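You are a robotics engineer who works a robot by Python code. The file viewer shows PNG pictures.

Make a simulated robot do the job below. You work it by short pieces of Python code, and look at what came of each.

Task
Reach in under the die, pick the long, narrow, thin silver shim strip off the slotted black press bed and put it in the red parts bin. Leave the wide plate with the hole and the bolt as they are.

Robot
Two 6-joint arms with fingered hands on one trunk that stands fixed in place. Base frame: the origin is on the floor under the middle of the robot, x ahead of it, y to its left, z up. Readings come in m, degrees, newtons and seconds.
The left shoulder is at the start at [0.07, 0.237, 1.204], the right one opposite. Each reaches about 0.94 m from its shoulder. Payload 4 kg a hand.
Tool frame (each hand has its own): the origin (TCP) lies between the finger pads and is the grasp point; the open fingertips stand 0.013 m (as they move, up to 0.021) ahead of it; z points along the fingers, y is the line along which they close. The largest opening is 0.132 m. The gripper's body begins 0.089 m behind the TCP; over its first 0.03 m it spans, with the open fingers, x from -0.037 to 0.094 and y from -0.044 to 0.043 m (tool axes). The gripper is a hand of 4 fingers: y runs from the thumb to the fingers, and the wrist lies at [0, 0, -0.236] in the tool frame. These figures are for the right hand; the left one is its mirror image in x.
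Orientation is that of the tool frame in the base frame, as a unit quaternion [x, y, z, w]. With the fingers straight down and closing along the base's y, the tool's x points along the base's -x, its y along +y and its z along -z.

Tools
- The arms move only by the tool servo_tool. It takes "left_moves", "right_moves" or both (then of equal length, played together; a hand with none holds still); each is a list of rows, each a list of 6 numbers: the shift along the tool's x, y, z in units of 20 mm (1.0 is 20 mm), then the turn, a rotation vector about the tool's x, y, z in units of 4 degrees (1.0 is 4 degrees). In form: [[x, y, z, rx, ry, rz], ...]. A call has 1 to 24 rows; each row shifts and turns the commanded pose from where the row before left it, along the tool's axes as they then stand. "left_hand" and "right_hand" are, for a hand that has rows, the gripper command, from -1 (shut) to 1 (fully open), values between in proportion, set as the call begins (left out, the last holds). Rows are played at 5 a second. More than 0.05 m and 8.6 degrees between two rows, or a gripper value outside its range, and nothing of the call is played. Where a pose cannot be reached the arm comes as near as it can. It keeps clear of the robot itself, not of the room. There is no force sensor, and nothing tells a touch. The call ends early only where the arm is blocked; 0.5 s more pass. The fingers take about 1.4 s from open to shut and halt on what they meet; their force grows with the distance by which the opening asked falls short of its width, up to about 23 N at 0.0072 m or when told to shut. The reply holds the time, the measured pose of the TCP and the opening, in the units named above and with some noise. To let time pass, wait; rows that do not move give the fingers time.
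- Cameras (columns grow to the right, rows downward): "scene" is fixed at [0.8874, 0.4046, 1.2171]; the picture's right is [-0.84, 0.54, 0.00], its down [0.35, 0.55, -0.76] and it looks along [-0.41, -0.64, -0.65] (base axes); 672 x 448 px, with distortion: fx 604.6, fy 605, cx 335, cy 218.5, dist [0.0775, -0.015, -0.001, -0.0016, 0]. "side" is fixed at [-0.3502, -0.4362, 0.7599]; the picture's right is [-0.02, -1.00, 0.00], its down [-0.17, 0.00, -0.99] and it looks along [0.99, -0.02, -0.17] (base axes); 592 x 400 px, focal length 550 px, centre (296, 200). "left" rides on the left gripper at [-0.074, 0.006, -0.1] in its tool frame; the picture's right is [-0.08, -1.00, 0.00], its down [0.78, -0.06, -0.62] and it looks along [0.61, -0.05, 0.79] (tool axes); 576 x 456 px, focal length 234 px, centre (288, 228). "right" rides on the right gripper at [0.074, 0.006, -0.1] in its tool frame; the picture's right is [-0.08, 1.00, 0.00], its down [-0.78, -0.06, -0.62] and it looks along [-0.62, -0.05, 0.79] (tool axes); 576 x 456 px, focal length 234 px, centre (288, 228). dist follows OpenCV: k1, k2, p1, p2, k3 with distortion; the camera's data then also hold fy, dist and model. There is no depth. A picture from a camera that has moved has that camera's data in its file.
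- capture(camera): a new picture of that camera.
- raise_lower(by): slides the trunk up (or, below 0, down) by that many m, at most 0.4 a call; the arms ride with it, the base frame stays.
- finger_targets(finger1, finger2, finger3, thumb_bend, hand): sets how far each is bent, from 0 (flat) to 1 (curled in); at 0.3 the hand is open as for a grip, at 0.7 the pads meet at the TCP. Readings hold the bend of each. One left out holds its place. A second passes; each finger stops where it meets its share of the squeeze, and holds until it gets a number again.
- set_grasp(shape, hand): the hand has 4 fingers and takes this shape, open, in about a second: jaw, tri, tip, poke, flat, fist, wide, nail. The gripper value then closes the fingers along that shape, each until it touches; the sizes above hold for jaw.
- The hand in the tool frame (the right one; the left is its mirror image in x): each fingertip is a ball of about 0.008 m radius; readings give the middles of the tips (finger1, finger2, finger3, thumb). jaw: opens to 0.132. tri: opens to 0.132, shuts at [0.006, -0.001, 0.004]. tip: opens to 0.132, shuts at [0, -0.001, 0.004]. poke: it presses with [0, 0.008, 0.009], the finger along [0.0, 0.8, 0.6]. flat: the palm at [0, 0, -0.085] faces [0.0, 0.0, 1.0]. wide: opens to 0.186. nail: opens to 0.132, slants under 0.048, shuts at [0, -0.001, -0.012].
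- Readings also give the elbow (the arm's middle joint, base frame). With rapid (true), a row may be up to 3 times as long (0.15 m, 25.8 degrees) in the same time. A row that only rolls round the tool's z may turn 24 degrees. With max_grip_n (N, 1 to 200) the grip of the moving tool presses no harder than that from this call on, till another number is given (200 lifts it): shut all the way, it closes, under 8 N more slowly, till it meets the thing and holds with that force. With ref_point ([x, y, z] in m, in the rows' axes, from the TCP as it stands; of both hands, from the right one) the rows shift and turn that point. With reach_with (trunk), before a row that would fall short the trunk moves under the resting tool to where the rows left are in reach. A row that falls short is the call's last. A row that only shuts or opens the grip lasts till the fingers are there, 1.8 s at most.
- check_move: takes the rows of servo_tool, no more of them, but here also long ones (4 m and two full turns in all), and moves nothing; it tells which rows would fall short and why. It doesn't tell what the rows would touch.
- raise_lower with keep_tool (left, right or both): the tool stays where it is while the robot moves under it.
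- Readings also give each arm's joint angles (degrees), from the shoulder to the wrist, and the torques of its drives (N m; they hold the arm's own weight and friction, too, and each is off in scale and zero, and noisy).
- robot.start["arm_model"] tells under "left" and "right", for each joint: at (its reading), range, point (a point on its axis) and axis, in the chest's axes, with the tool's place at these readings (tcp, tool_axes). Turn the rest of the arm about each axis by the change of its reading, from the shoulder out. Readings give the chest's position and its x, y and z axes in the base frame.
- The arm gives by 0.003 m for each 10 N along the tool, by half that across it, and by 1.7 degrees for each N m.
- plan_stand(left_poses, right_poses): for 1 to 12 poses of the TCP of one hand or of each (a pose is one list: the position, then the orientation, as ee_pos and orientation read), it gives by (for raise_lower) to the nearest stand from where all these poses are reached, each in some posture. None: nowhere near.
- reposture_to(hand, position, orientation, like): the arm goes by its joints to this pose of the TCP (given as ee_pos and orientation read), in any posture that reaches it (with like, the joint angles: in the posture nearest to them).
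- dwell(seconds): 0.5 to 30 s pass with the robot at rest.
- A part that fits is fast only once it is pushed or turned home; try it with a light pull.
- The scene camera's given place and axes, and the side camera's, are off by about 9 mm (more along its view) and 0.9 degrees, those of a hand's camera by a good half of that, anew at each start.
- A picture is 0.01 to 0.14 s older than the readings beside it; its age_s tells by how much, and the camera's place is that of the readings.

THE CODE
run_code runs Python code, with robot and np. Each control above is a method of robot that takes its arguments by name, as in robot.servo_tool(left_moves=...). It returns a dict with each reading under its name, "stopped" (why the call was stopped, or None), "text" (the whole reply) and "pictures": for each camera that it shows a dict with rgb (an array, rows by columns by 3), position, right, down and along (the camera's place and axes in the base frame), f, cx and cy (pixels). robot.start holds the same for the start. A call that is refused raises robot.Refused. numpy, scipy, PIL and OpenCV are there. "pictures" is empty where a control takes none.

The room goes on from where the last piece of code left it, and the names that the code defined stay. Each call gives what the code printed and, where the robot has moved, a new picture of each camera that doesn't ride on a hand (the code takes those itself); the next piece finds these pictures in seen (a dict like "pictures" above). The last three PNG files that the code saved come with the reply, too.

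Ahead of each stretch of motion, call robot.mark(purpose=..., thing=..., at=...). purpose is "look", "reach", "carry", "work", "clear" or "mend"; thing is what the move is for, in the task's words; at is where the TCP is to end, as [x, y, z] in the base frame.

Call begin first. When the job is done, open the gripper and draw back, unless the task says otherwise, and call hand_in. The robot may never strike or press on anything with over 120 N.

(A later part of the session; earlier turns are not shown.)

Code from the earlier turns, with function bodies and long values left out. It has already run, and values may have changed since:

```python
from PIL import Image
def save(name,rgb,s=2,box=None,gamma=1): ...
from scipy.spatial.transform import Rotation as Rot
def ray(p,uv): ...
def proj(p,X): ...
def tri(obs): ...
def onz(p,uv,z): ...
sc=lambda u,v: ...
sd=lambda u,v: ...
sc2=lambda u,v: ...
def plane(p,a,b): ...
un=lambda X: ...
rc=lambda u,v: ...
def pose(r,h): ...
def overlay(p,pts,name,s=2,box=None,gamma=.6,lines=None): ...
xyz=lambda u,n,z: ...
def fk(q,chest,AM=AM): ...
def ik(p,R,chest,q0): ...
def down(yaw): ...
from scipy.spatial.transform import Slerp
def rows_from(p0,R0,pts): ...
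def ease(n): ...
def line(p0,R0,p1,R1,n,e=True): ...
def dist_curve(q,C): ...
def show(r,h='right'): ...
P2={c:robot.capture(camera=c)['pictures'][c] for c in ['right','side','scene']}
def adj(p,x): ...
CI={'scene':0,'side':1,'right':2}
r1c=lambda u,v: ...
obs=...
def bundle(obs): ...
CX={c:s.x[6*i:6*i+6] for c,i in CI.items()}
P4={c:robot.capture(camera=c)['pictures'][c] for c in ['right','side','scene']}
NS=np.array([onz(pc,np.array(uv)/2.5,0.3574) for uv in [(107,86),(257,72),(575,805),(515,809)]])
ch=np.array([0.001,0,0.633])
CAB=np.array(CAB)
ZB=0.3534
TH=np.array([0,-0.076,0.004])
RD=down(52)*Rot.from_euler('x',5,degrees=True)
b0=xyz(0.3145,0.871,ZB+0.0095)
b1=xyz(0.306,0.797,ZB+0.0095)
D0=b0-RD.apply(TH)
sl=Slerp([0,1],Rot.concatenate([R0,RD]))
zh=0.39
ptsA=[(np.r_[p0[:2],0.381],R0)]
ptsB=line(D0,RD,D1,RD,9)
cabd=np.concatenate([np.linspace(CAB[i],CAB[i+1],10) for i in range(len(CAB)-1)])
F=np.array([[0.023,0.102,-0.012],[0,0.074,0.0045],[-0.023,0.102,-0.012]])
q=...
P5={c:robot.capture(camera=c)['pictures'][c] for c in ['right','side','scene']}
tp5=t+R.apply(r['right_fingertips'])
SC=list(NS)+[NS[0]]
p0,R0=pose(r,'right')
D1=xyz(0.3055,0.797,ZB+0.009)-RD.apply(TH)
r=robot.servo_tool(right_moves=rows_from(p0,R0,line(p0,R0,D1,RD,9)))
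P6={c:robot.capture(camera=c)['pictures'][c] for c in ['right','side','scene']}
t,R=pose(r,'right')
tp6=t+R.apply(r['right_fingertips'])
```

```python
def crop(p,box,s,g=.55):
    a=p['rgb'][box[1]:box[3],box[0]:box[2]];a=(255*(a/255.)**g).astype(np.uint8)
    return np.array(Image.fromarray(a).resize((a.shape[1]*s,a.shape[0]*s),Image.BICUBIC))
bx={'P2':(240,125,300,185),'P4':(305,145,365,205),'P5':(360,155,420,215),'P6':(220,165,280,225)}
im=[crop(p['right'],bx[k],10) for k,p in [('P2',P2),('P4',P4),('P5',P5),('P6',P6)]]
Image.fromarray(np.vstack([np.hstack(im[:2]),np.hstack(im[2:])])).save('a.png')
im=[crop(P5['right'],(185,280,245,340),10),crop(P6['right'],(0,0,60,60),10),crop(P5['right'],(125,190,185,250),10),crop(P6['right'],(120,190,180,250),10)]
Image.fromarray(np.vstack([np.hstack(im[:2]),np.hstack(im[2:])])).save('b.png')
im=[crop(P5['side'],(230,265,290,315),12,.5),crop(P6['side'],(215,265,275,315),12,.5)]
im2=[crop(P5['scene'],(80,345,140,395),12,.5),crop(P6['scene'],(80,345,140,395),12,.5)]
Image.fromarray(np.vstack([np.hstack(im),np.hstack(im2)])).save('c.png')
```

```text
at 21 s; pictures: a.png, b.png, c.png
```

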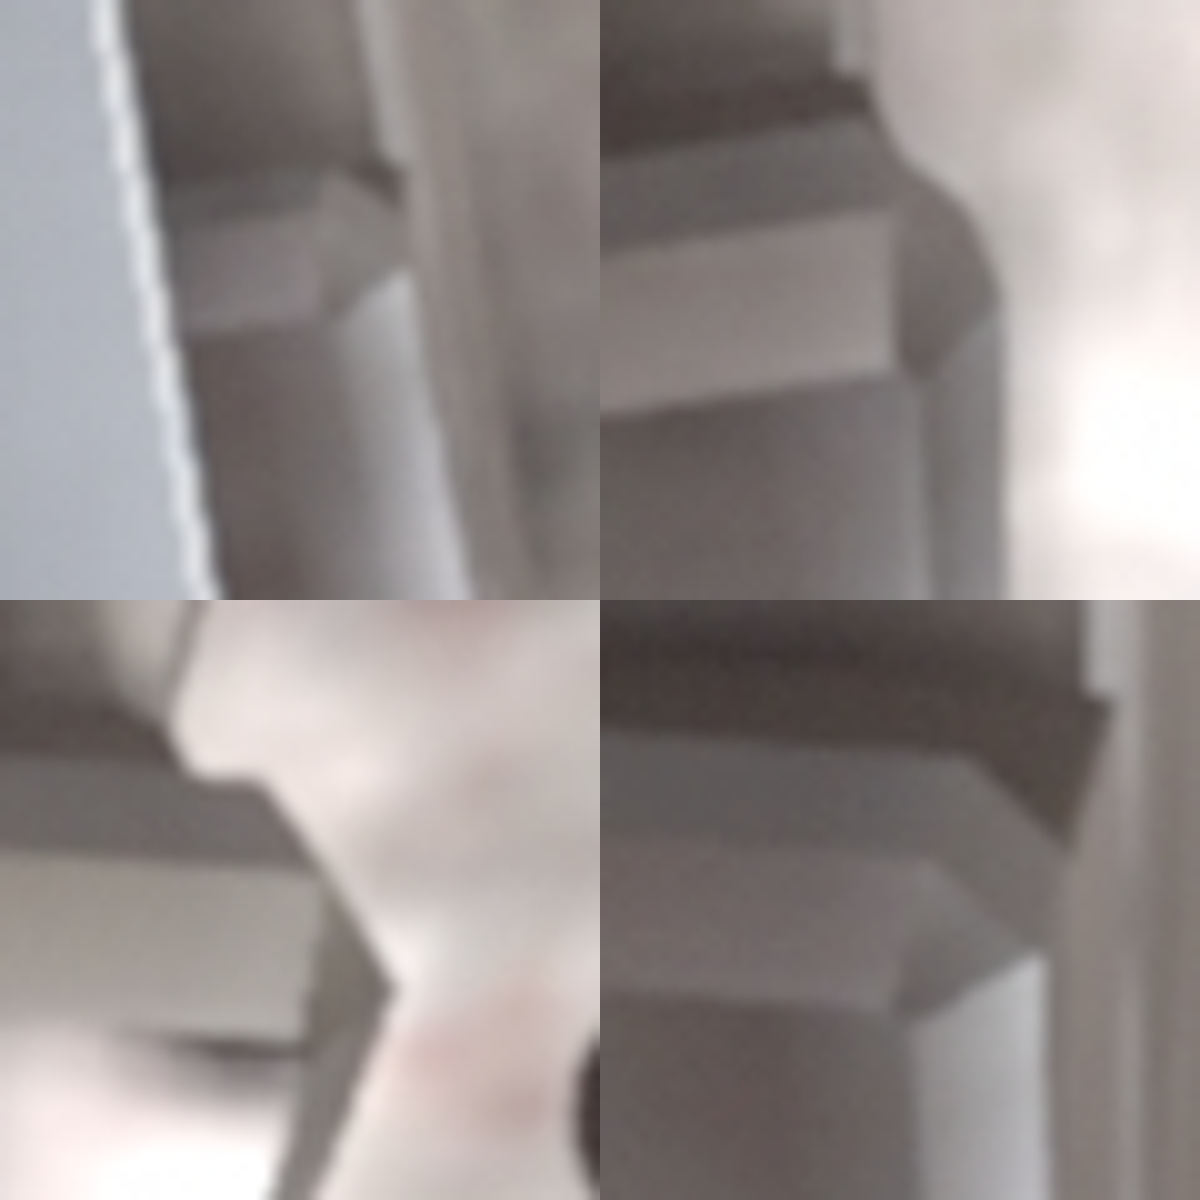

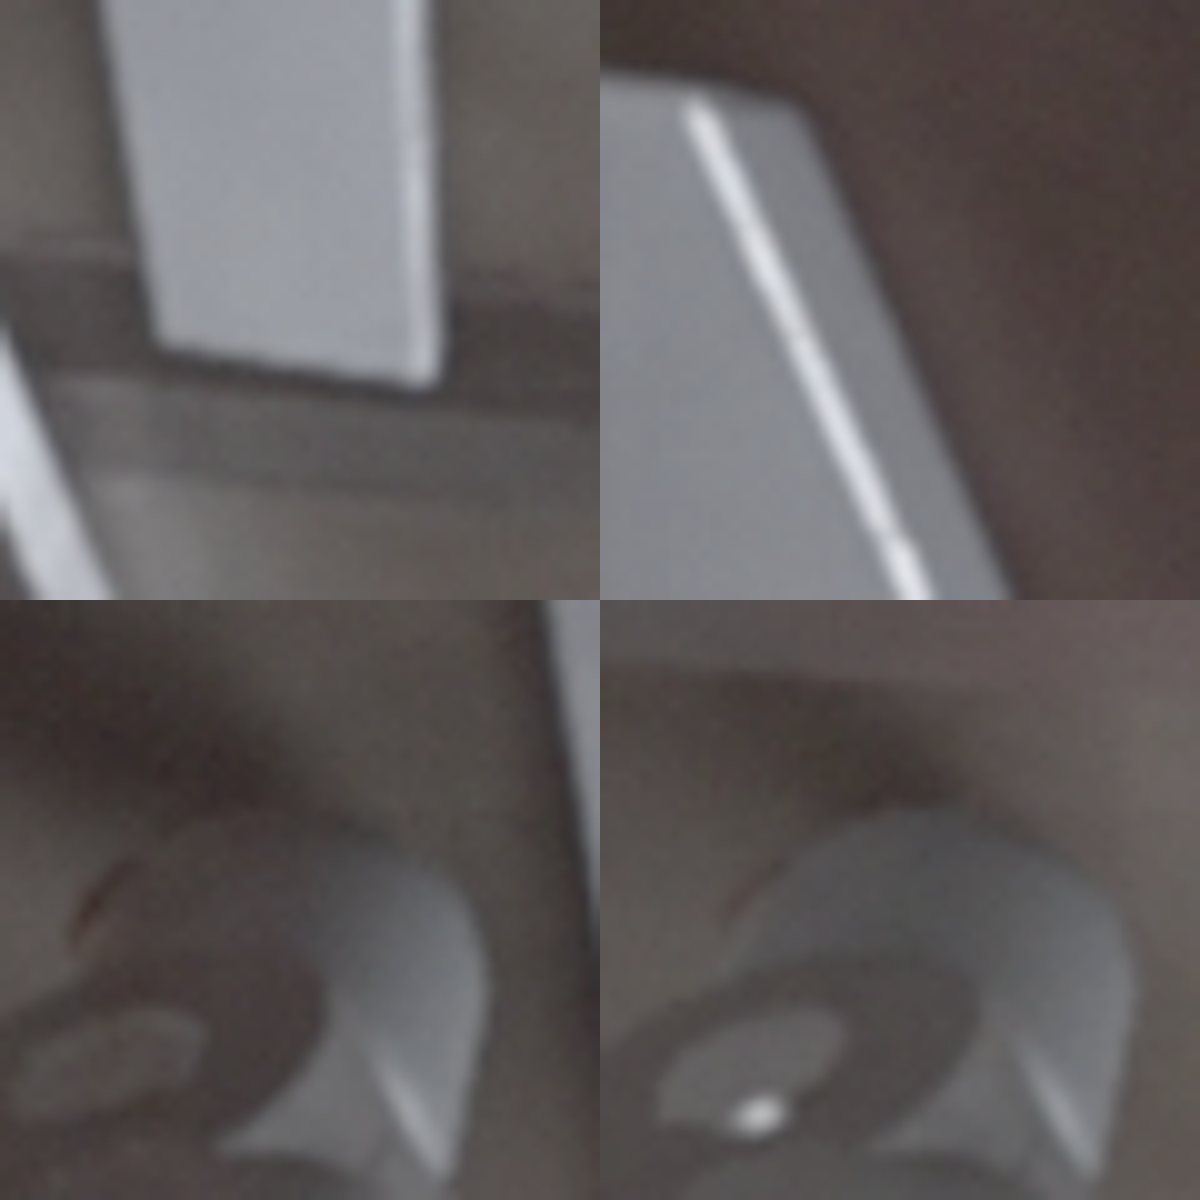

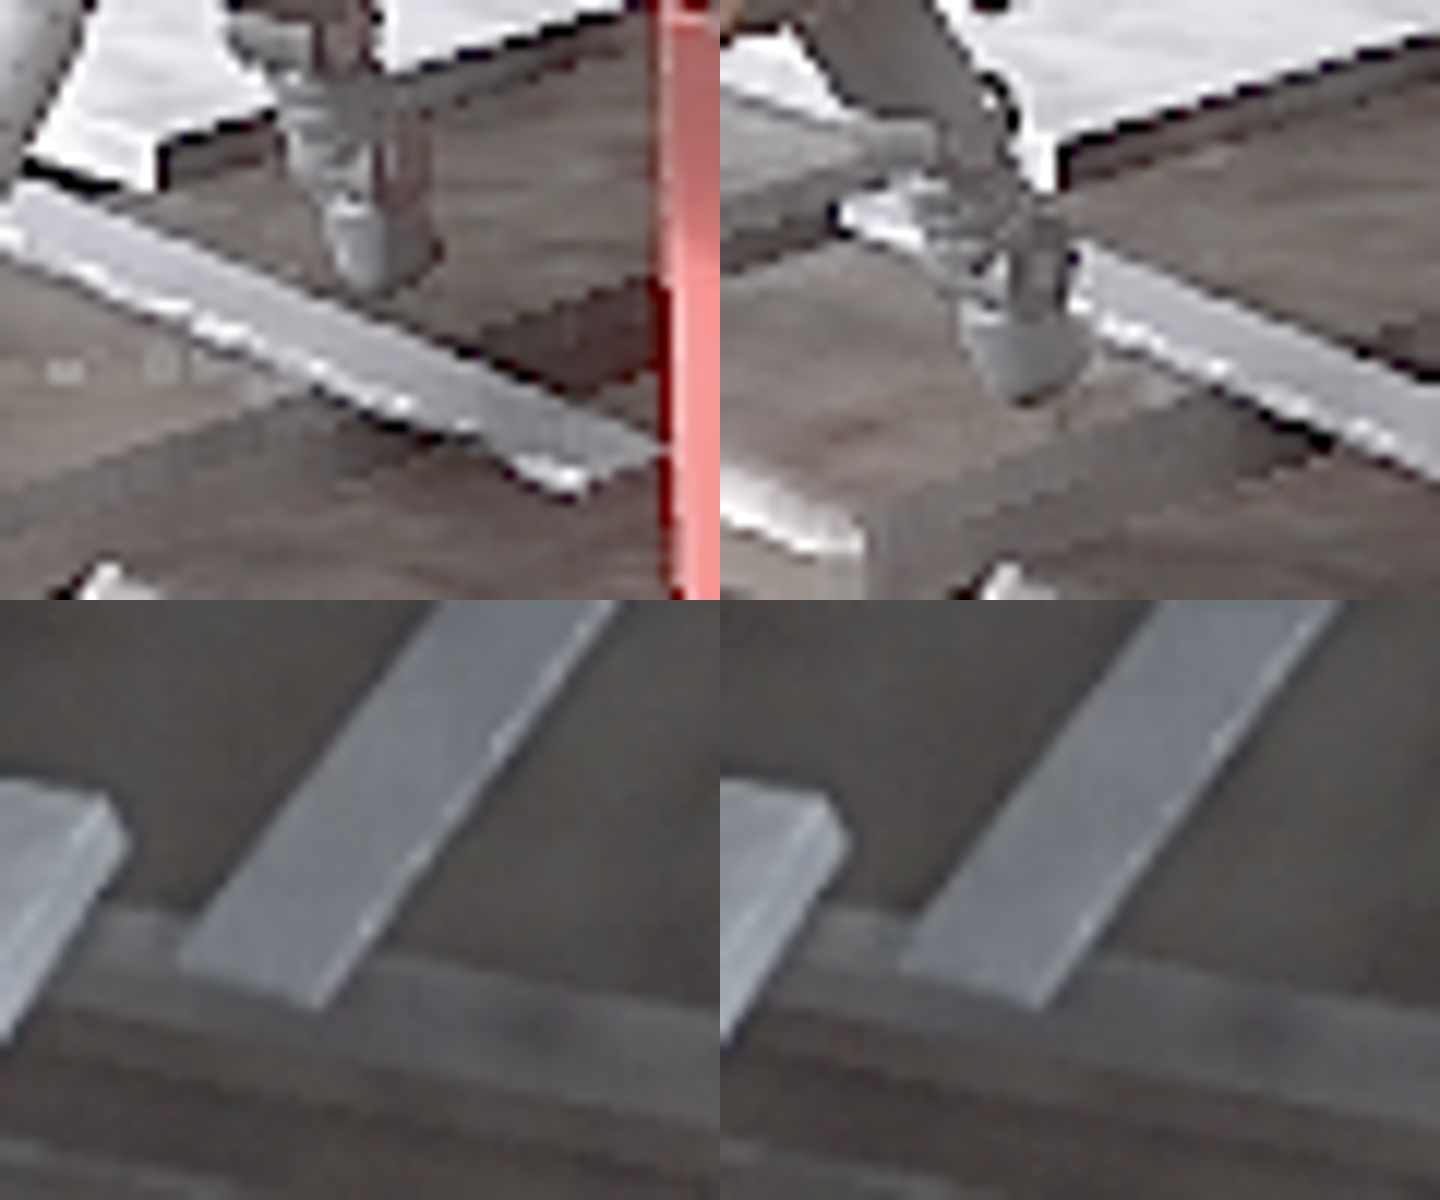

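```python
def m(k,u,v,ox,oy): return (bx[k][0]+(u-ox)/10,bx[k][1]+(v-oy)/10)
obs2=list(obs)
feat={'flat':[('P2',P2,(325,320),0,0),('P4',P4,(912,375),600,0),('P5',P5,(296,1052),0,600),('P6',P6,(905,1018),600,600)],
'ch1':[('P2',P2,(410,272),0,0),('P4',P4,(1000,308),600,0),('P5',P5,(396,990),0,600),('P6',P6,(1043,950),600,600)],
'ch2':[('P4',P4,(893,202),600,0),('P5',P5,(322,877),0,600),('P6',P6,(925,860),600,600)],
'ch3':[('P4',P4,(872,112),600,0),('P5',P5,(265,782),0,600),('P6',P6,(965,760),600,600)]}
for nme,L in feat.items():
    for k,p,uv,ox,oy in L: obs2.append(('right',p['right'],nme,m(k,*uv,ox,oy),1.2))
obs2+=[('right',P4['right'],'n_bin_out',(30+71.5,15+13.2),1.2),('right',P6['right'],'n_bin_out',(8.5,8.5),1.5),('scene',P6['scene'],'n_bin_out',(90+550/7,260+229/7),.8),
('right',P4['right'],'n_bin_in',(30+12.5,15+19),1.2),('scene',P6['scene'],'n_bin_in',(90+482/7,260+205/7),.8),
('right',P4['right'],'n_far_in',(170+35.8,270+54),1),('right',P5['right'],'n_far_in',(185+15.5,280+34.5),1),('scene',P6['scene'],'n_far_in',(80+178/12,345+368/12),.7),
('right',P4['right'],'n_far_out',(170+60.5,270+53),1),('right',P5['right'],'n_far_out',(185+42.3,280+38.8),1),('scene',P6['scene'],'n_far_out',(80+315/12,345+410/12),.7),
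('right',P4['right'],'plate_corner',(170+4.5,270+52.5),1),('right',P6['right'],'plate_corner',(217/2.5,770/2.5),1),
('right',P4['right'],'cab',(1352/2.5,42/2.5),2.5),('right',P6['right'],'cab',(1240/2.5,243/2.5),2.5),
('scene',P6['scene'],tp6[3],(90+503/7,260+478/7),1),('side',P6['side'],tp6[3],(215+305/12,265+345/12),1),('side',P5['side'],tp5[3],(230+378/12,265+240/12),1),
]
s,PT2,SD2=bundle(obs2)
CX2={c:s.x[6*i:6*i+6] for c,i in CI.items()};print(CX2);print('rms',np.sqrt(np.mean(s.fun**2)),np.abs(s.fun).max())
for k in PT2: print(k,un(PT2[k]),SD2[k])
print(s.fun[-2*(len(obs2)-len(obs)):].round(1))
```

```text
{'scene': array([-0.005 ,  0.0011,  0.0008, -0.0057, -0.0014,  0.0016]), 'side': array([ 0.0034,  0.0025, -0.0031,  0.0038,  0.0068, -0.0011]), 'right': array([-0.002 ,  0.0003,  0.001 ,  0.0004, -0.0034,  0.0065])}
rms 0.7646296873277656 2.6992034207625912
bin_bot_front_out [0.1119 0.7496 0.3516] [0.0039 0.0033 0.0036]
bin_top_back_in [-0.0881  0.9295  0.4773] [0.0019 0.0019 0.0019]
bin_top_back_out [-0.1133  0.7866  0.4768] [0.0019 0.0017 0.0017]
bin_top_front_in [0.143  0.8865 0.4771] [0.0015 0.0015 0.0016]
bin_top_front_out [0.1174 0.7492 0.4767] [0.0014 0.0012 0.0014]
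cab [0.2521 0.5524 0.2021] [0.0011 0.0013 0.0019]
ch1 [0.293  0.7406 0.3431] [0.0007 0.001  0.0017]
ch2 [0.2868 0.7465 0.3434] [0.0007 0.0009 0.0016]
ch3 [0.2869 0.7463 0.3314] [0.0007 0.001  0.0018]
cornerA [0.4037 0.7466 0.3467] [0.0031 0.0035 0.0041]
cornerB [0.2523 0.7477 0.3478] [0.0035 0.0034 0.0038]
cornerC [0.0993 0.7475 0.3477] [0.0039 0.0033 0.0036]
flat [0.2932 0.7472 0.3499] [0.0007 0.001  0.0016]
n_bin_in [0.2128 0.8476 0.3566] [0.0013 0.0019 0.0028]
n_bin_out [0.2144 0.8284 0.3528] [0.0009 0.001  0.0016]
n_far_in [0.412  0.8679 0.3567] [0.0013 0.001  0.0011]
n_far_out [0.4147 0.8458 0.3565] [0.0012 0.001  0.0011]
plate_corner [0.3939 0.8852 0.3639] [0.0014 0.0009 0.0011]
s_bin_in [0.2063 0.7758 0.3553] [0.0006 0.0007 0.0014]
s_bin_out [0.2081 0.7536 0.3553] [0.0006 0.0007 0.0014]
s_far_in [0.4075 0.7934 0.3557] [0.0011 0.0009 0.0013]
s_far_out [0.4097 0.7698 0.3553] [0.0011 0.0009 0.0012]
[ 1.2  2.5  0.9  0.6 -0.1 -1.7 -1.3 -0.5  0.7  2.7  1.8 -0.5 -0.5 -1.5
 -1.4  0.4  1.6  1.4 -0.5 -1.3 -0.5 -0.3  0.8  1.5 -0.3 -1.6 -0.2 -0.
  0.1 -0.2 -0.2  0.2  0.1  0.6 -0.1  0.1  0.4  0.4  1.4  0.2 -0.4 -0.5
 -0.8 -0.7  1.4  0.4 -0.6 -0.7 -0.5 -0.5  2.2  0.9 -1.4 -1.6  0.9 -0.2
 -1.4 -0.5  1.6  0.7 -1.2  1.9 -1.1  0.7]
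at 21 s; pictures: none, as the robot has not moved
```

```python
CX=CX2;ZB=0.350
pc=adj(P4['right'],CX['right'])
NS=np.array([onz(pc,uv,0.3545) for uv in [(42.5,34),(101.5,28.2),(230.5,323),(205.8,324)]])
C2=NS.mean(0);print(un(C2),[un(X) for X in NS])
p0,R0=pose(r,'right')
D0=xyz(0.3145,0.872,0.3582)-RD.apply(TH)
zh=0.374
pts=[]
for s_,z in [(0.03,0.366),(0.15,zh-.001),(0.38,zh),(0.62,zh),(0.85,zh),(0.98,zh-.002),(1,D0[2]+.009),(1,D0[2]+.003),(1,D0[2])]:
    pts.append((np.r_[(p0+(D0-p0)*s_)[:2],z],RD))
robot.mark(purpose='mend',thing='silver shim strip',at=[float(v) for v in D0])
r=robot.servo_tool(right_moves=rows_from(p0,R0,pts));show(r)
P7={c:robot.capture(camera=c)['pictures'][c] for c in ['right','side','scene']}
t,R=pose(r,'right');tp7=t+R.apply(r['right_fingertips']);print('thumb',un(tp7[3]))
SC=list(NS)+[NS[0]]
overlay(adj(P7['right'],CX['right']),list(tp7),'a.png',3,(0,0,400,380),gamma=.6,lines=[SC])
Image.fromarray(np.hstack([crop(P5['side'],(230,265,290,315),12,.5),crop(P7['side'],(230,265,290,315),12,.5)])).save('b.png')
```

```text
[0.3149 0.8491 0.3545] [array([0.2125, 0.8492, 0.3545]), array([0.2147, 0.8274, 0.3545]), array([0.4174, 0.8485, 0.3545]), array([0.4152, 0.8712, 0.3545])]
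t 22.6 stopped None pos [0.7788, -0.3468, 0.3566] [0.3055 0.7959 0.3566] q [-0.438, 0.898, -0.04, 0.021] w 0.1321
 tips [[0.0234, 0.1033, -0.0123], [-0.0002, 0.0742, 0.0042], [-0.023, 0.1, -0.0098], [0.0002, -0.0754, 0.0037]] bend [0.01, 0.3, 0.02, 0.3]
 joints [76.6, 8.1, 0.0, 20.6, -0.7, -92.7, -149.9] tq [20.09, 1.24, -0.58, 11.38, 0.2, -0.09, -0.11] chest [0.0003, -0.0005, 0.6327] elbow [0.0954 0.5021 0.5815]
thumb [0.3145 0.8708 0.3597]
at 23 s; pictures: scene, side, a.png, b.png
```

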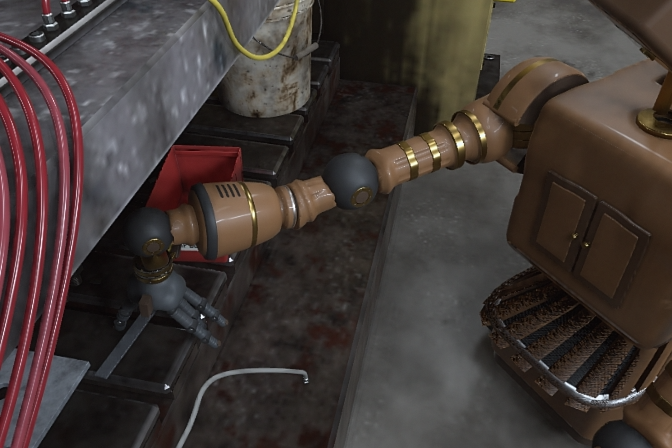

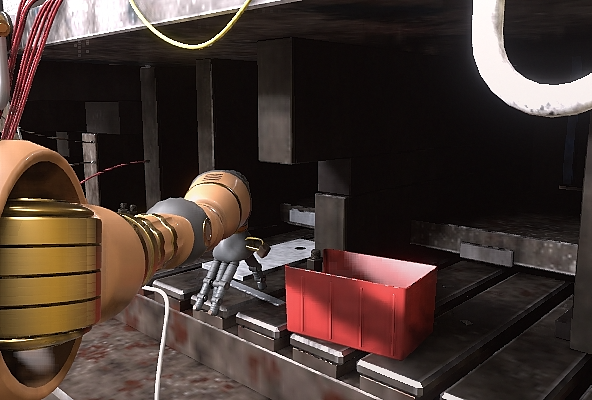

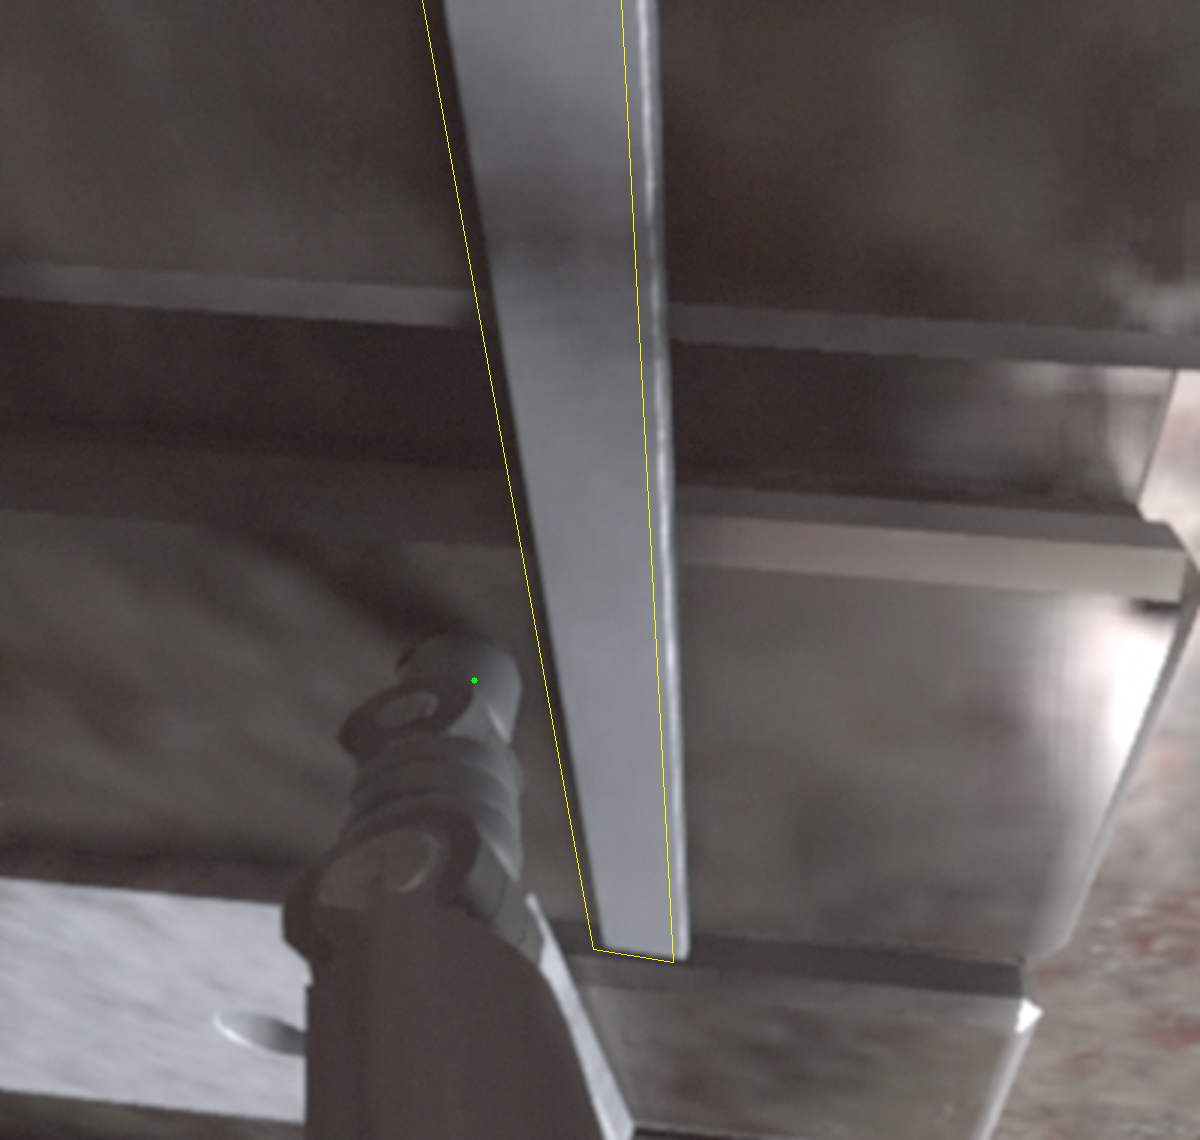

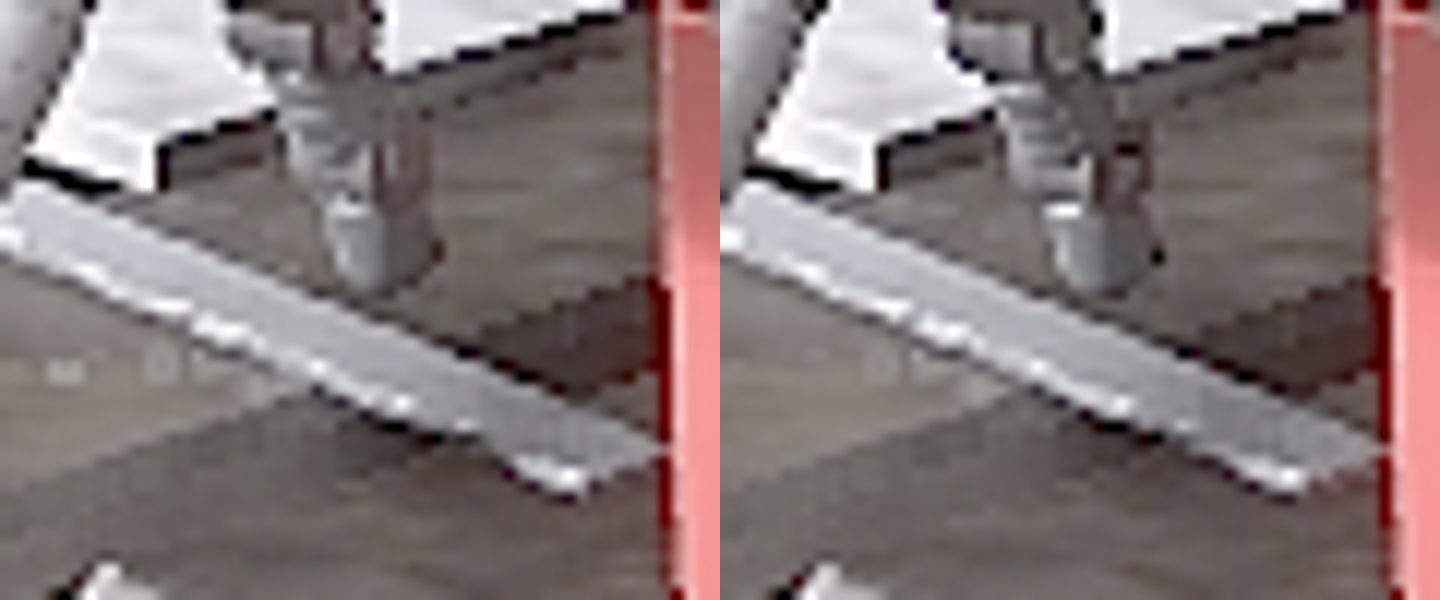

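```python
p0,R0=pose(r,'right')
Da=p0+[0,0,-0.0025]
D1=xyz(0.3065,0.797,0.358)-RD.apply(TH)
S=[0,0.04,0.1,0.18,0.3,0.44,0.59,0.74,0.87,0.96,1]
pts=[(Da+(D1-Da)*s_,R0) for s_ in S]
robot.mark(purpose='mend',thing='silver shim strip',at=[float(v) for v in D1])
r=robot.servo_tool(right_moves=rows_from(p0,R0,pts));show(r)
P8={c:robot.capture(camera=c)['pictures'][c] for c in ['right','side','scene']}
t,R=pose(r,'right');tp8=t+R.apply(r['right_fingertips']);print('thumb',un(tp8[3]))
save('a.png',P8['right']['rgb'],2.5,gamma=.6)
save('c.png',P8['scene']['rgb'],7,box=(90,260,270,410),gamma=.55)
```

```text
t 25.3 stopped None pos [0.7196, -0.3012, 0.3564] [0.2959 0.7218 0.3564] q [-0.437, 0.898, -0.04, 0.021] w 0.1314
 tips [[0.0234, 0.1033, -0.0123], [-0.0002, 0.0742, 0.0042], [-0.023, 0.1, -0.0098], [0.0007, -0.0748, 0.003]] bend [0.01, 0.3, 0.02, 0.31]
 joints [56.9, 5.2, 0.0, 60.2, -0.1, -112.7, -146.2] tq [18.4, 1.06, -0.44, 9.82, 0.24, 0.01, -0.15] chest [-0.0003, -0.0004, 0.6327] elbow [0.0819 0.4588 0.4641]
thumb [0.3041 0.7961 0.3602]
at 25 s; pictures: scene, side, a.png, c.png
```

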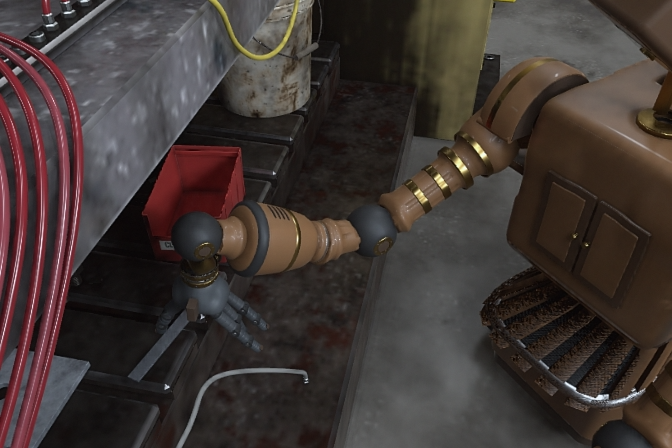

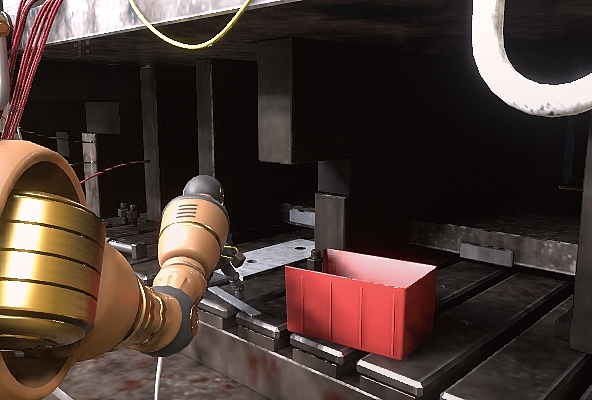

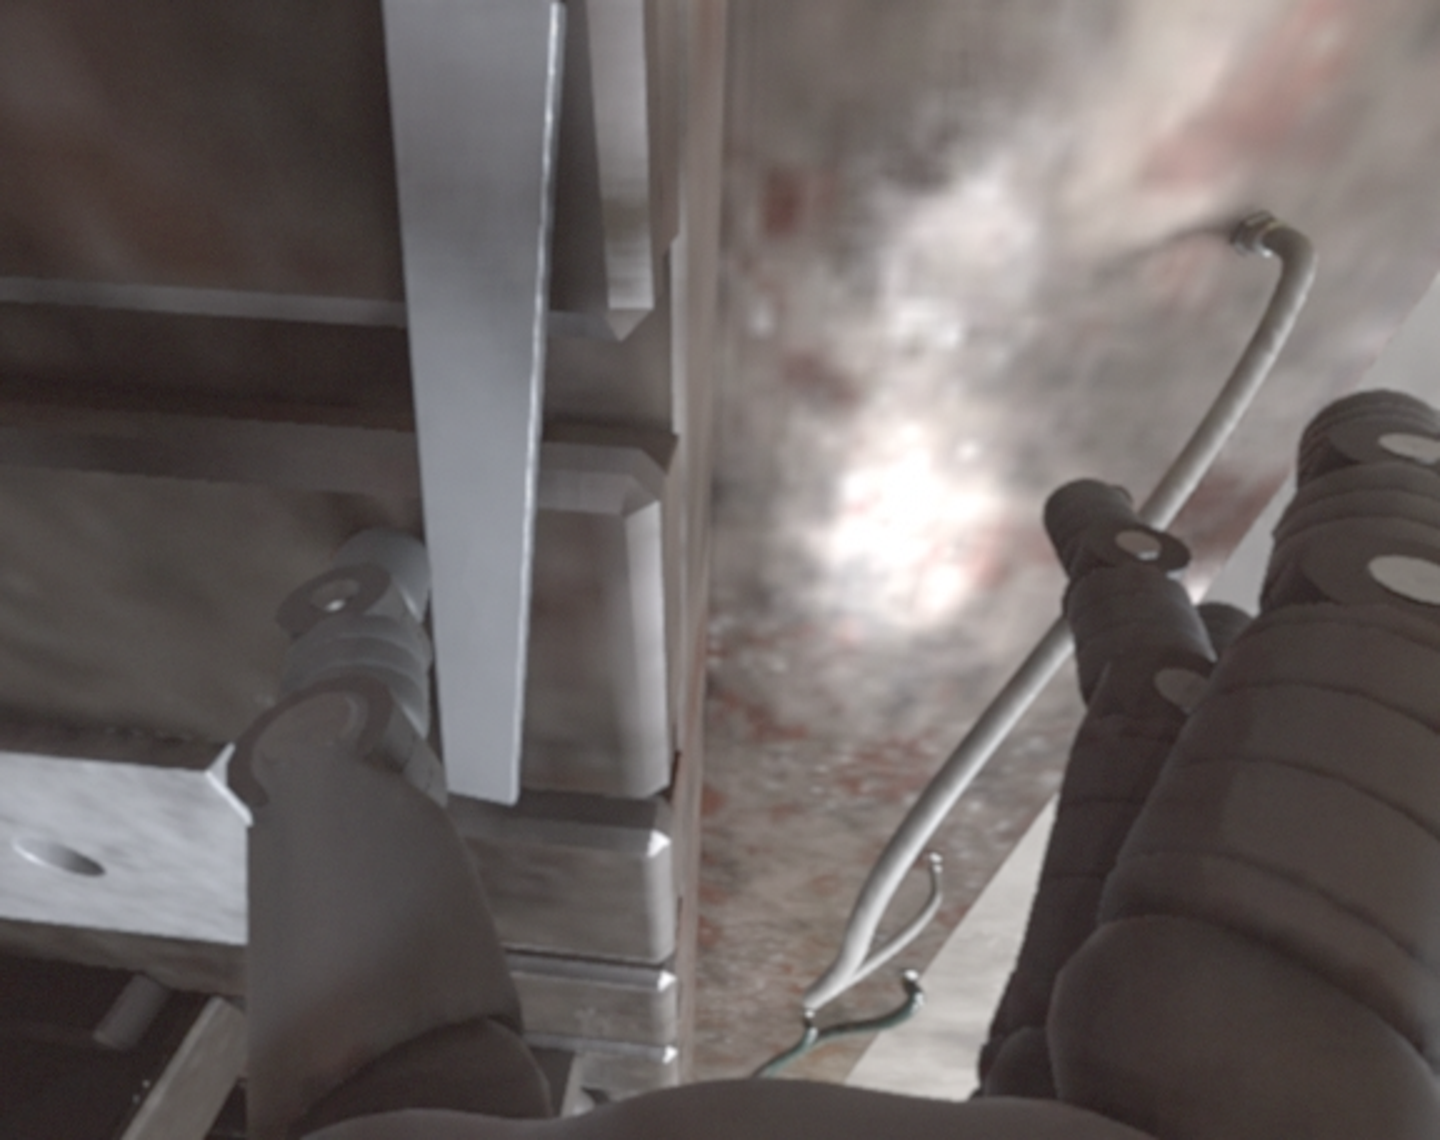

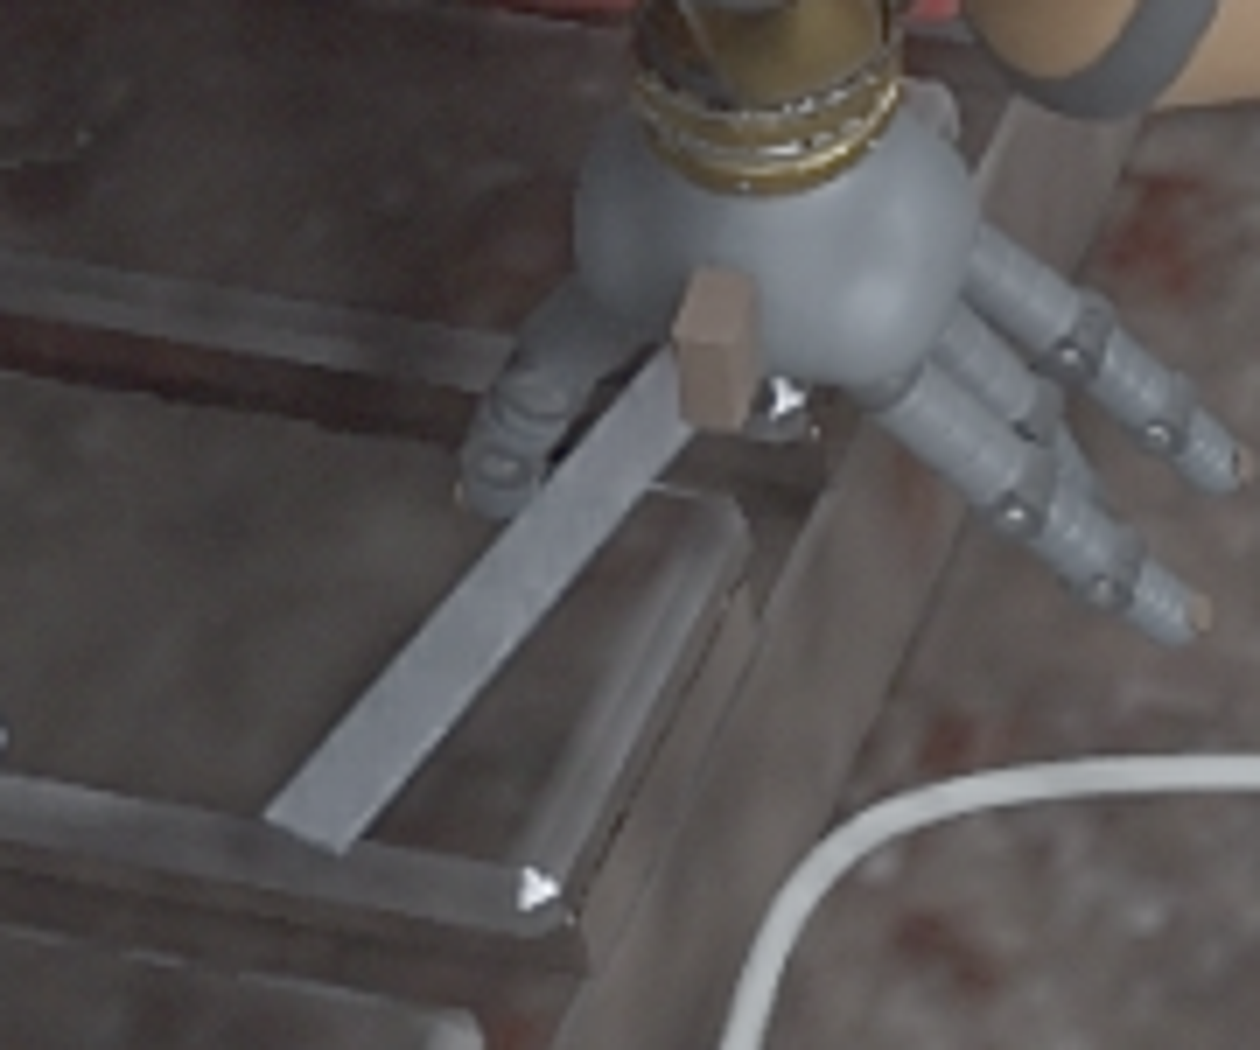

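```python
save('a.png',P8['side']['rgb'],14,box=(190,255,290,325),gamma=.55)
save('b.png',P8['right']['rgb'],7,box=(90,180,290,340),gamma=.55)
ph=adj(P8['right'],CX['right']);ps=adj(P8['scene'],CX['scene'])
for a,b in [((447,792),(263,817)),((513,805),(341,853))]:
    X,e=tri([(ph,np.array(a)/2.5),(ps,(90+b[0]/7,260+b[1]/7))]);print(un(X),e)
for uv in [(555,2),(383,0),(428,570),(528,570)]: print(un(onz(ph,np.array(uv)/2.5,0.3545)))
```

```text
[0.4045 0.8125 0.3572] [0.0004 0.0004]
[0.4094 0.7908 0.3565] [0. 0.]
[0.2133 0.7485 0.3545]
[0.2137 0.7711 0.3545]
[0.3098 0.7927 0.3545]
[0.3072 0.7685 0.3545]
at 25 s; pictures: a.png, b.png
```

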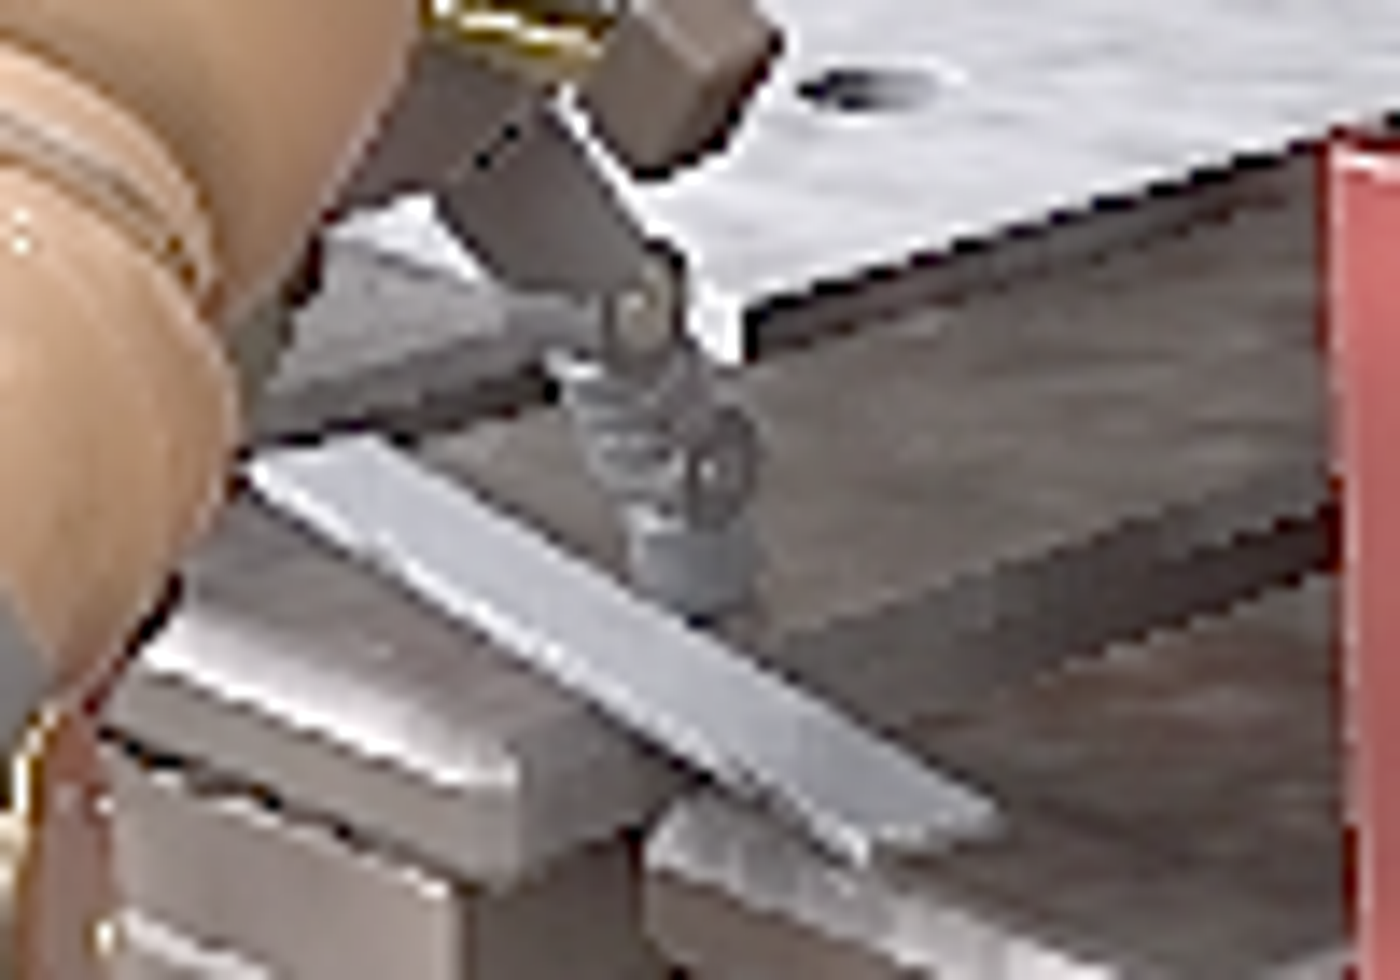

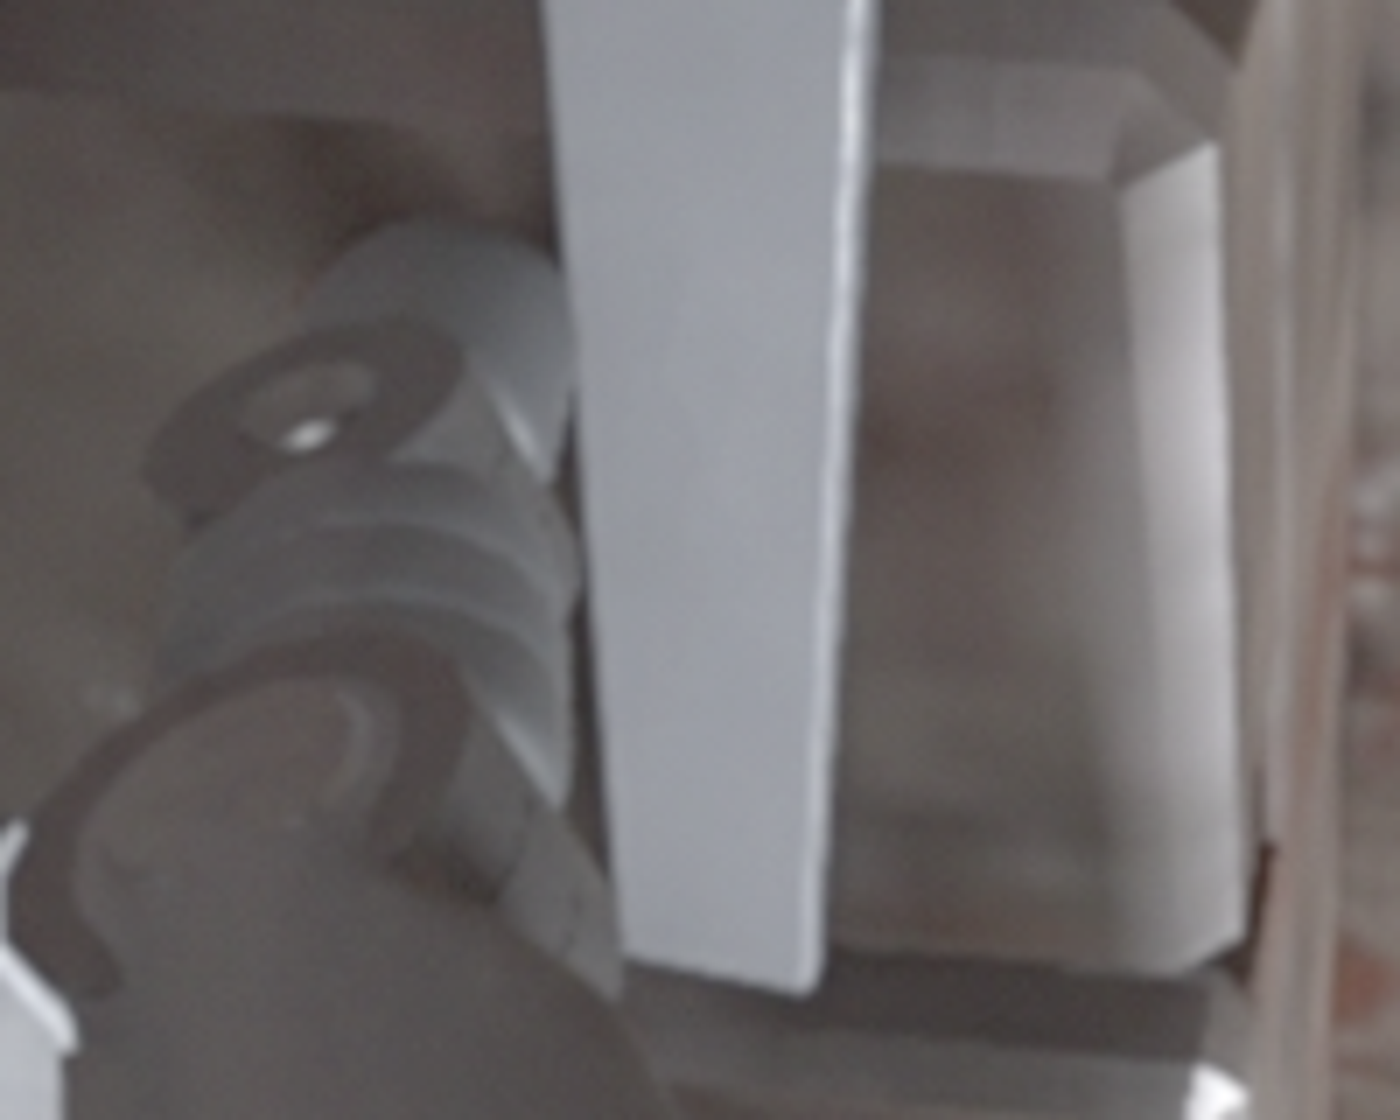

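```python
p0,R0=pose(r,'right')
RG=down(33)*Rot.from_euler('y',-2.5,degrees=True)
sl=Slerp([0,1],Rot.concatenate([R0,RG]))
pts=[(p0+xyz(0,0.003,0.003),R0),(p0+xyz(0.001,0.010,0.014),sl(.1)),(p0+xyz(0.004,0.02,0.024),sl(.3)),(p0+xyz(0.006,0.029,0.028),sl(.5))]
robot.mark(purpose='reach',thing='silver shim strip',at=[float(v) for v in pts[-1][0]])
r=robot.servo_tool(right_moves=rows_from(p0,R0,pts));show(r)
P9={c:robot.capture(camera=c)['pictures'][c] for c in ['right','side','scene']}
save('a.png',P9['right']['rgb'],2.5,gamma=.6)
```

```text
t 27.3 stopped None pos [0.748, -0.3175, 0.3834] [0.3044 0.7534 0.3834] q [-0.364, 0.931, -0.017, 0.02] w 0.1322
 tips [[0.0234, 0.1033, -0.0123], [-0.0002, 0.0742, 0.0042], [-0.023, 0.1, -0.0098], [-0.0002, -0.075, 0.004]] bend [0.01, 0.3, 0.02, 0.3]
 joints [66.4, 7.2, 0.0, 45.9, 2.2, -109.5, -138.4] tq [19.22, 2.29, -0.43, 10.27, 0.13, 0.03, -0.2] chest [-0.0, -0.0004, 0.6327] elbow [0.0868 0.4882 0.5184]
at 27 s; pictures: scene, side, a.png
```

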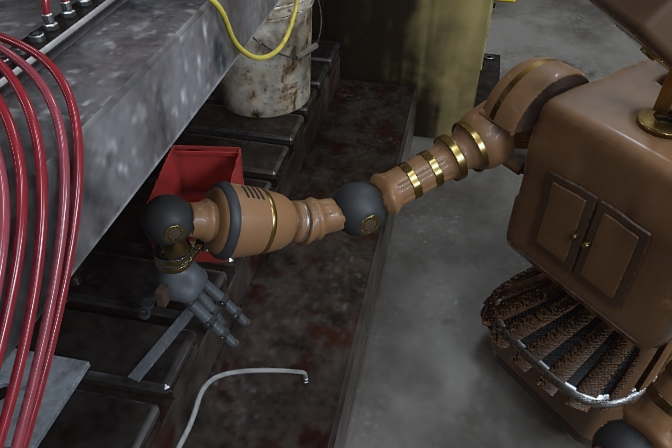

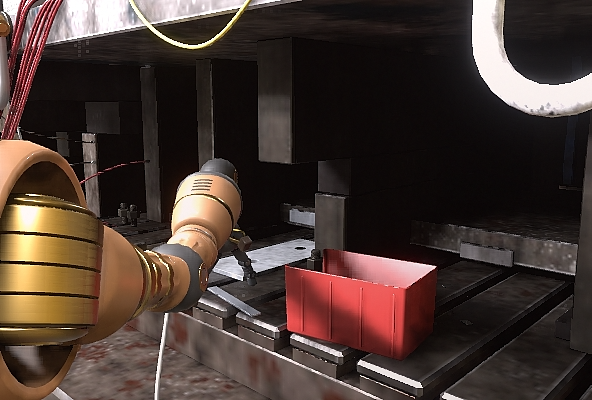

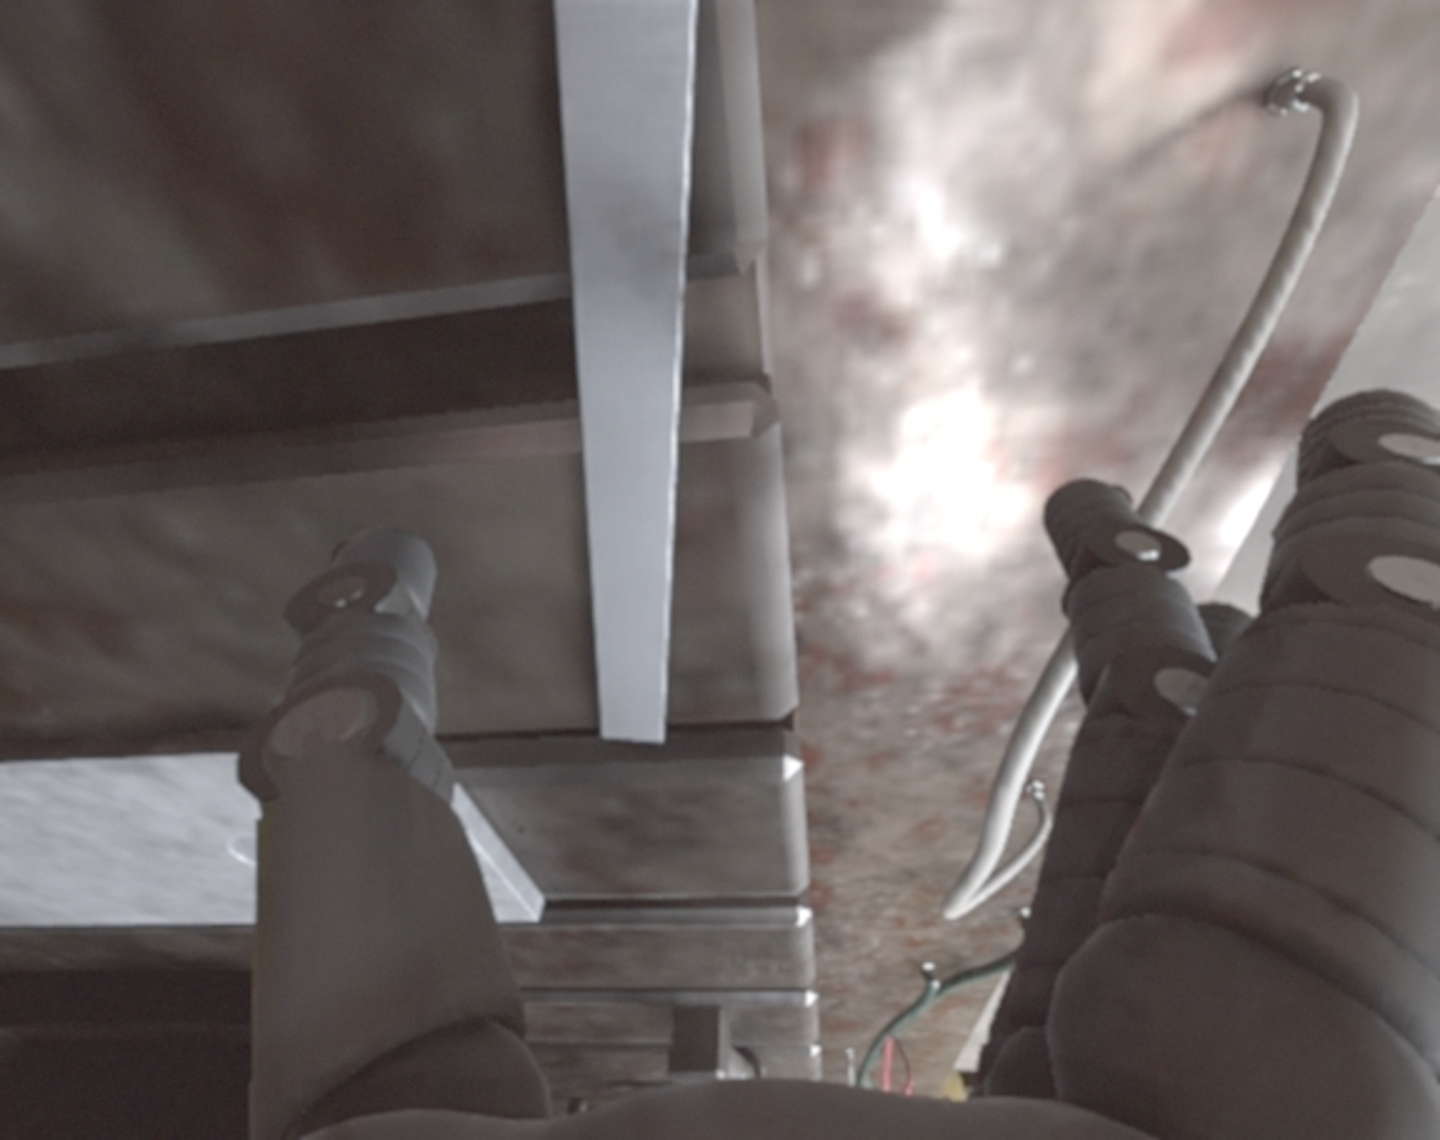

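```python
ph=adj(P9['right'],CX['right'])
Q=np.array([onz(ph,np.array(uv)/2.5,0.3555) for uv in [(602,738),(664,743),(555,0),(694,0)]])
print([un(x) for x in Q])
e=(Q[0]+Q[1])/2;d=e-(Q[2]+Q[3])/2;d/=np.linalg.norm(d);yaw3=np.degrees(np.arctan2(d[1],d[0]));C3=e-0.1*d
print(un(C3),yaw3)
nd=np.array([d[1],-d[0],0])
NS=np.array([C3-.1*d+.011*nd,C3-.1*d-.011*nd,C3+.1*d-.011*nd,C3+.1*d+.011*nd]);SC=list(NS)+[NS[0]]
overlay(adj(P9['side'],CX['side']),NS,'a.png',12,(190,265,290,325),gamma=.6,lines=[SC])
overlay(adj(P9['scene'],CX['scene']),NS,'b.png',8,(110,280,230,400),gamma=.6,lines=[SC])
RG=down(yaw3)*Rot.from_euler('y',-2.5,degrees=True)
G=C3-0.002*d
q=r['right_joint angles']
for z in (0.384,0.36,0.345): print(ik(np.r_[G[:2],z],RG,ch,q))
```

```text
[array([0.4047, 0.813 , 0.3555]), array([0.4092, 0.7906, 0.3555]), array([0.2137, 0.7708, 0.3555]), array([0.2165, 0.7495, 0.3555])]
[0.3092 0.7806 0.3555] 32.75325920021156
(array([  76.8751,    8.699 ,    0.    ,   24.3404,    3.6671,  -99.4698,
       -130.539 ]), np.float64(6.672361551151359e-13))
(array([  75.4785,    8.6697,    0.    ,   23.1364,    3.8402,  -96.8834,
       -130.5971]), np.float64(3.2527624452012397e-09))
(array([  74.9677,    8.6365,    0.    ,   21.6575,    3.891 ,  -94.9   ,
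       -130.6712]), np.float64(1.701221501233567e-12))
at 27 s; pictures: a.png, b.png
```

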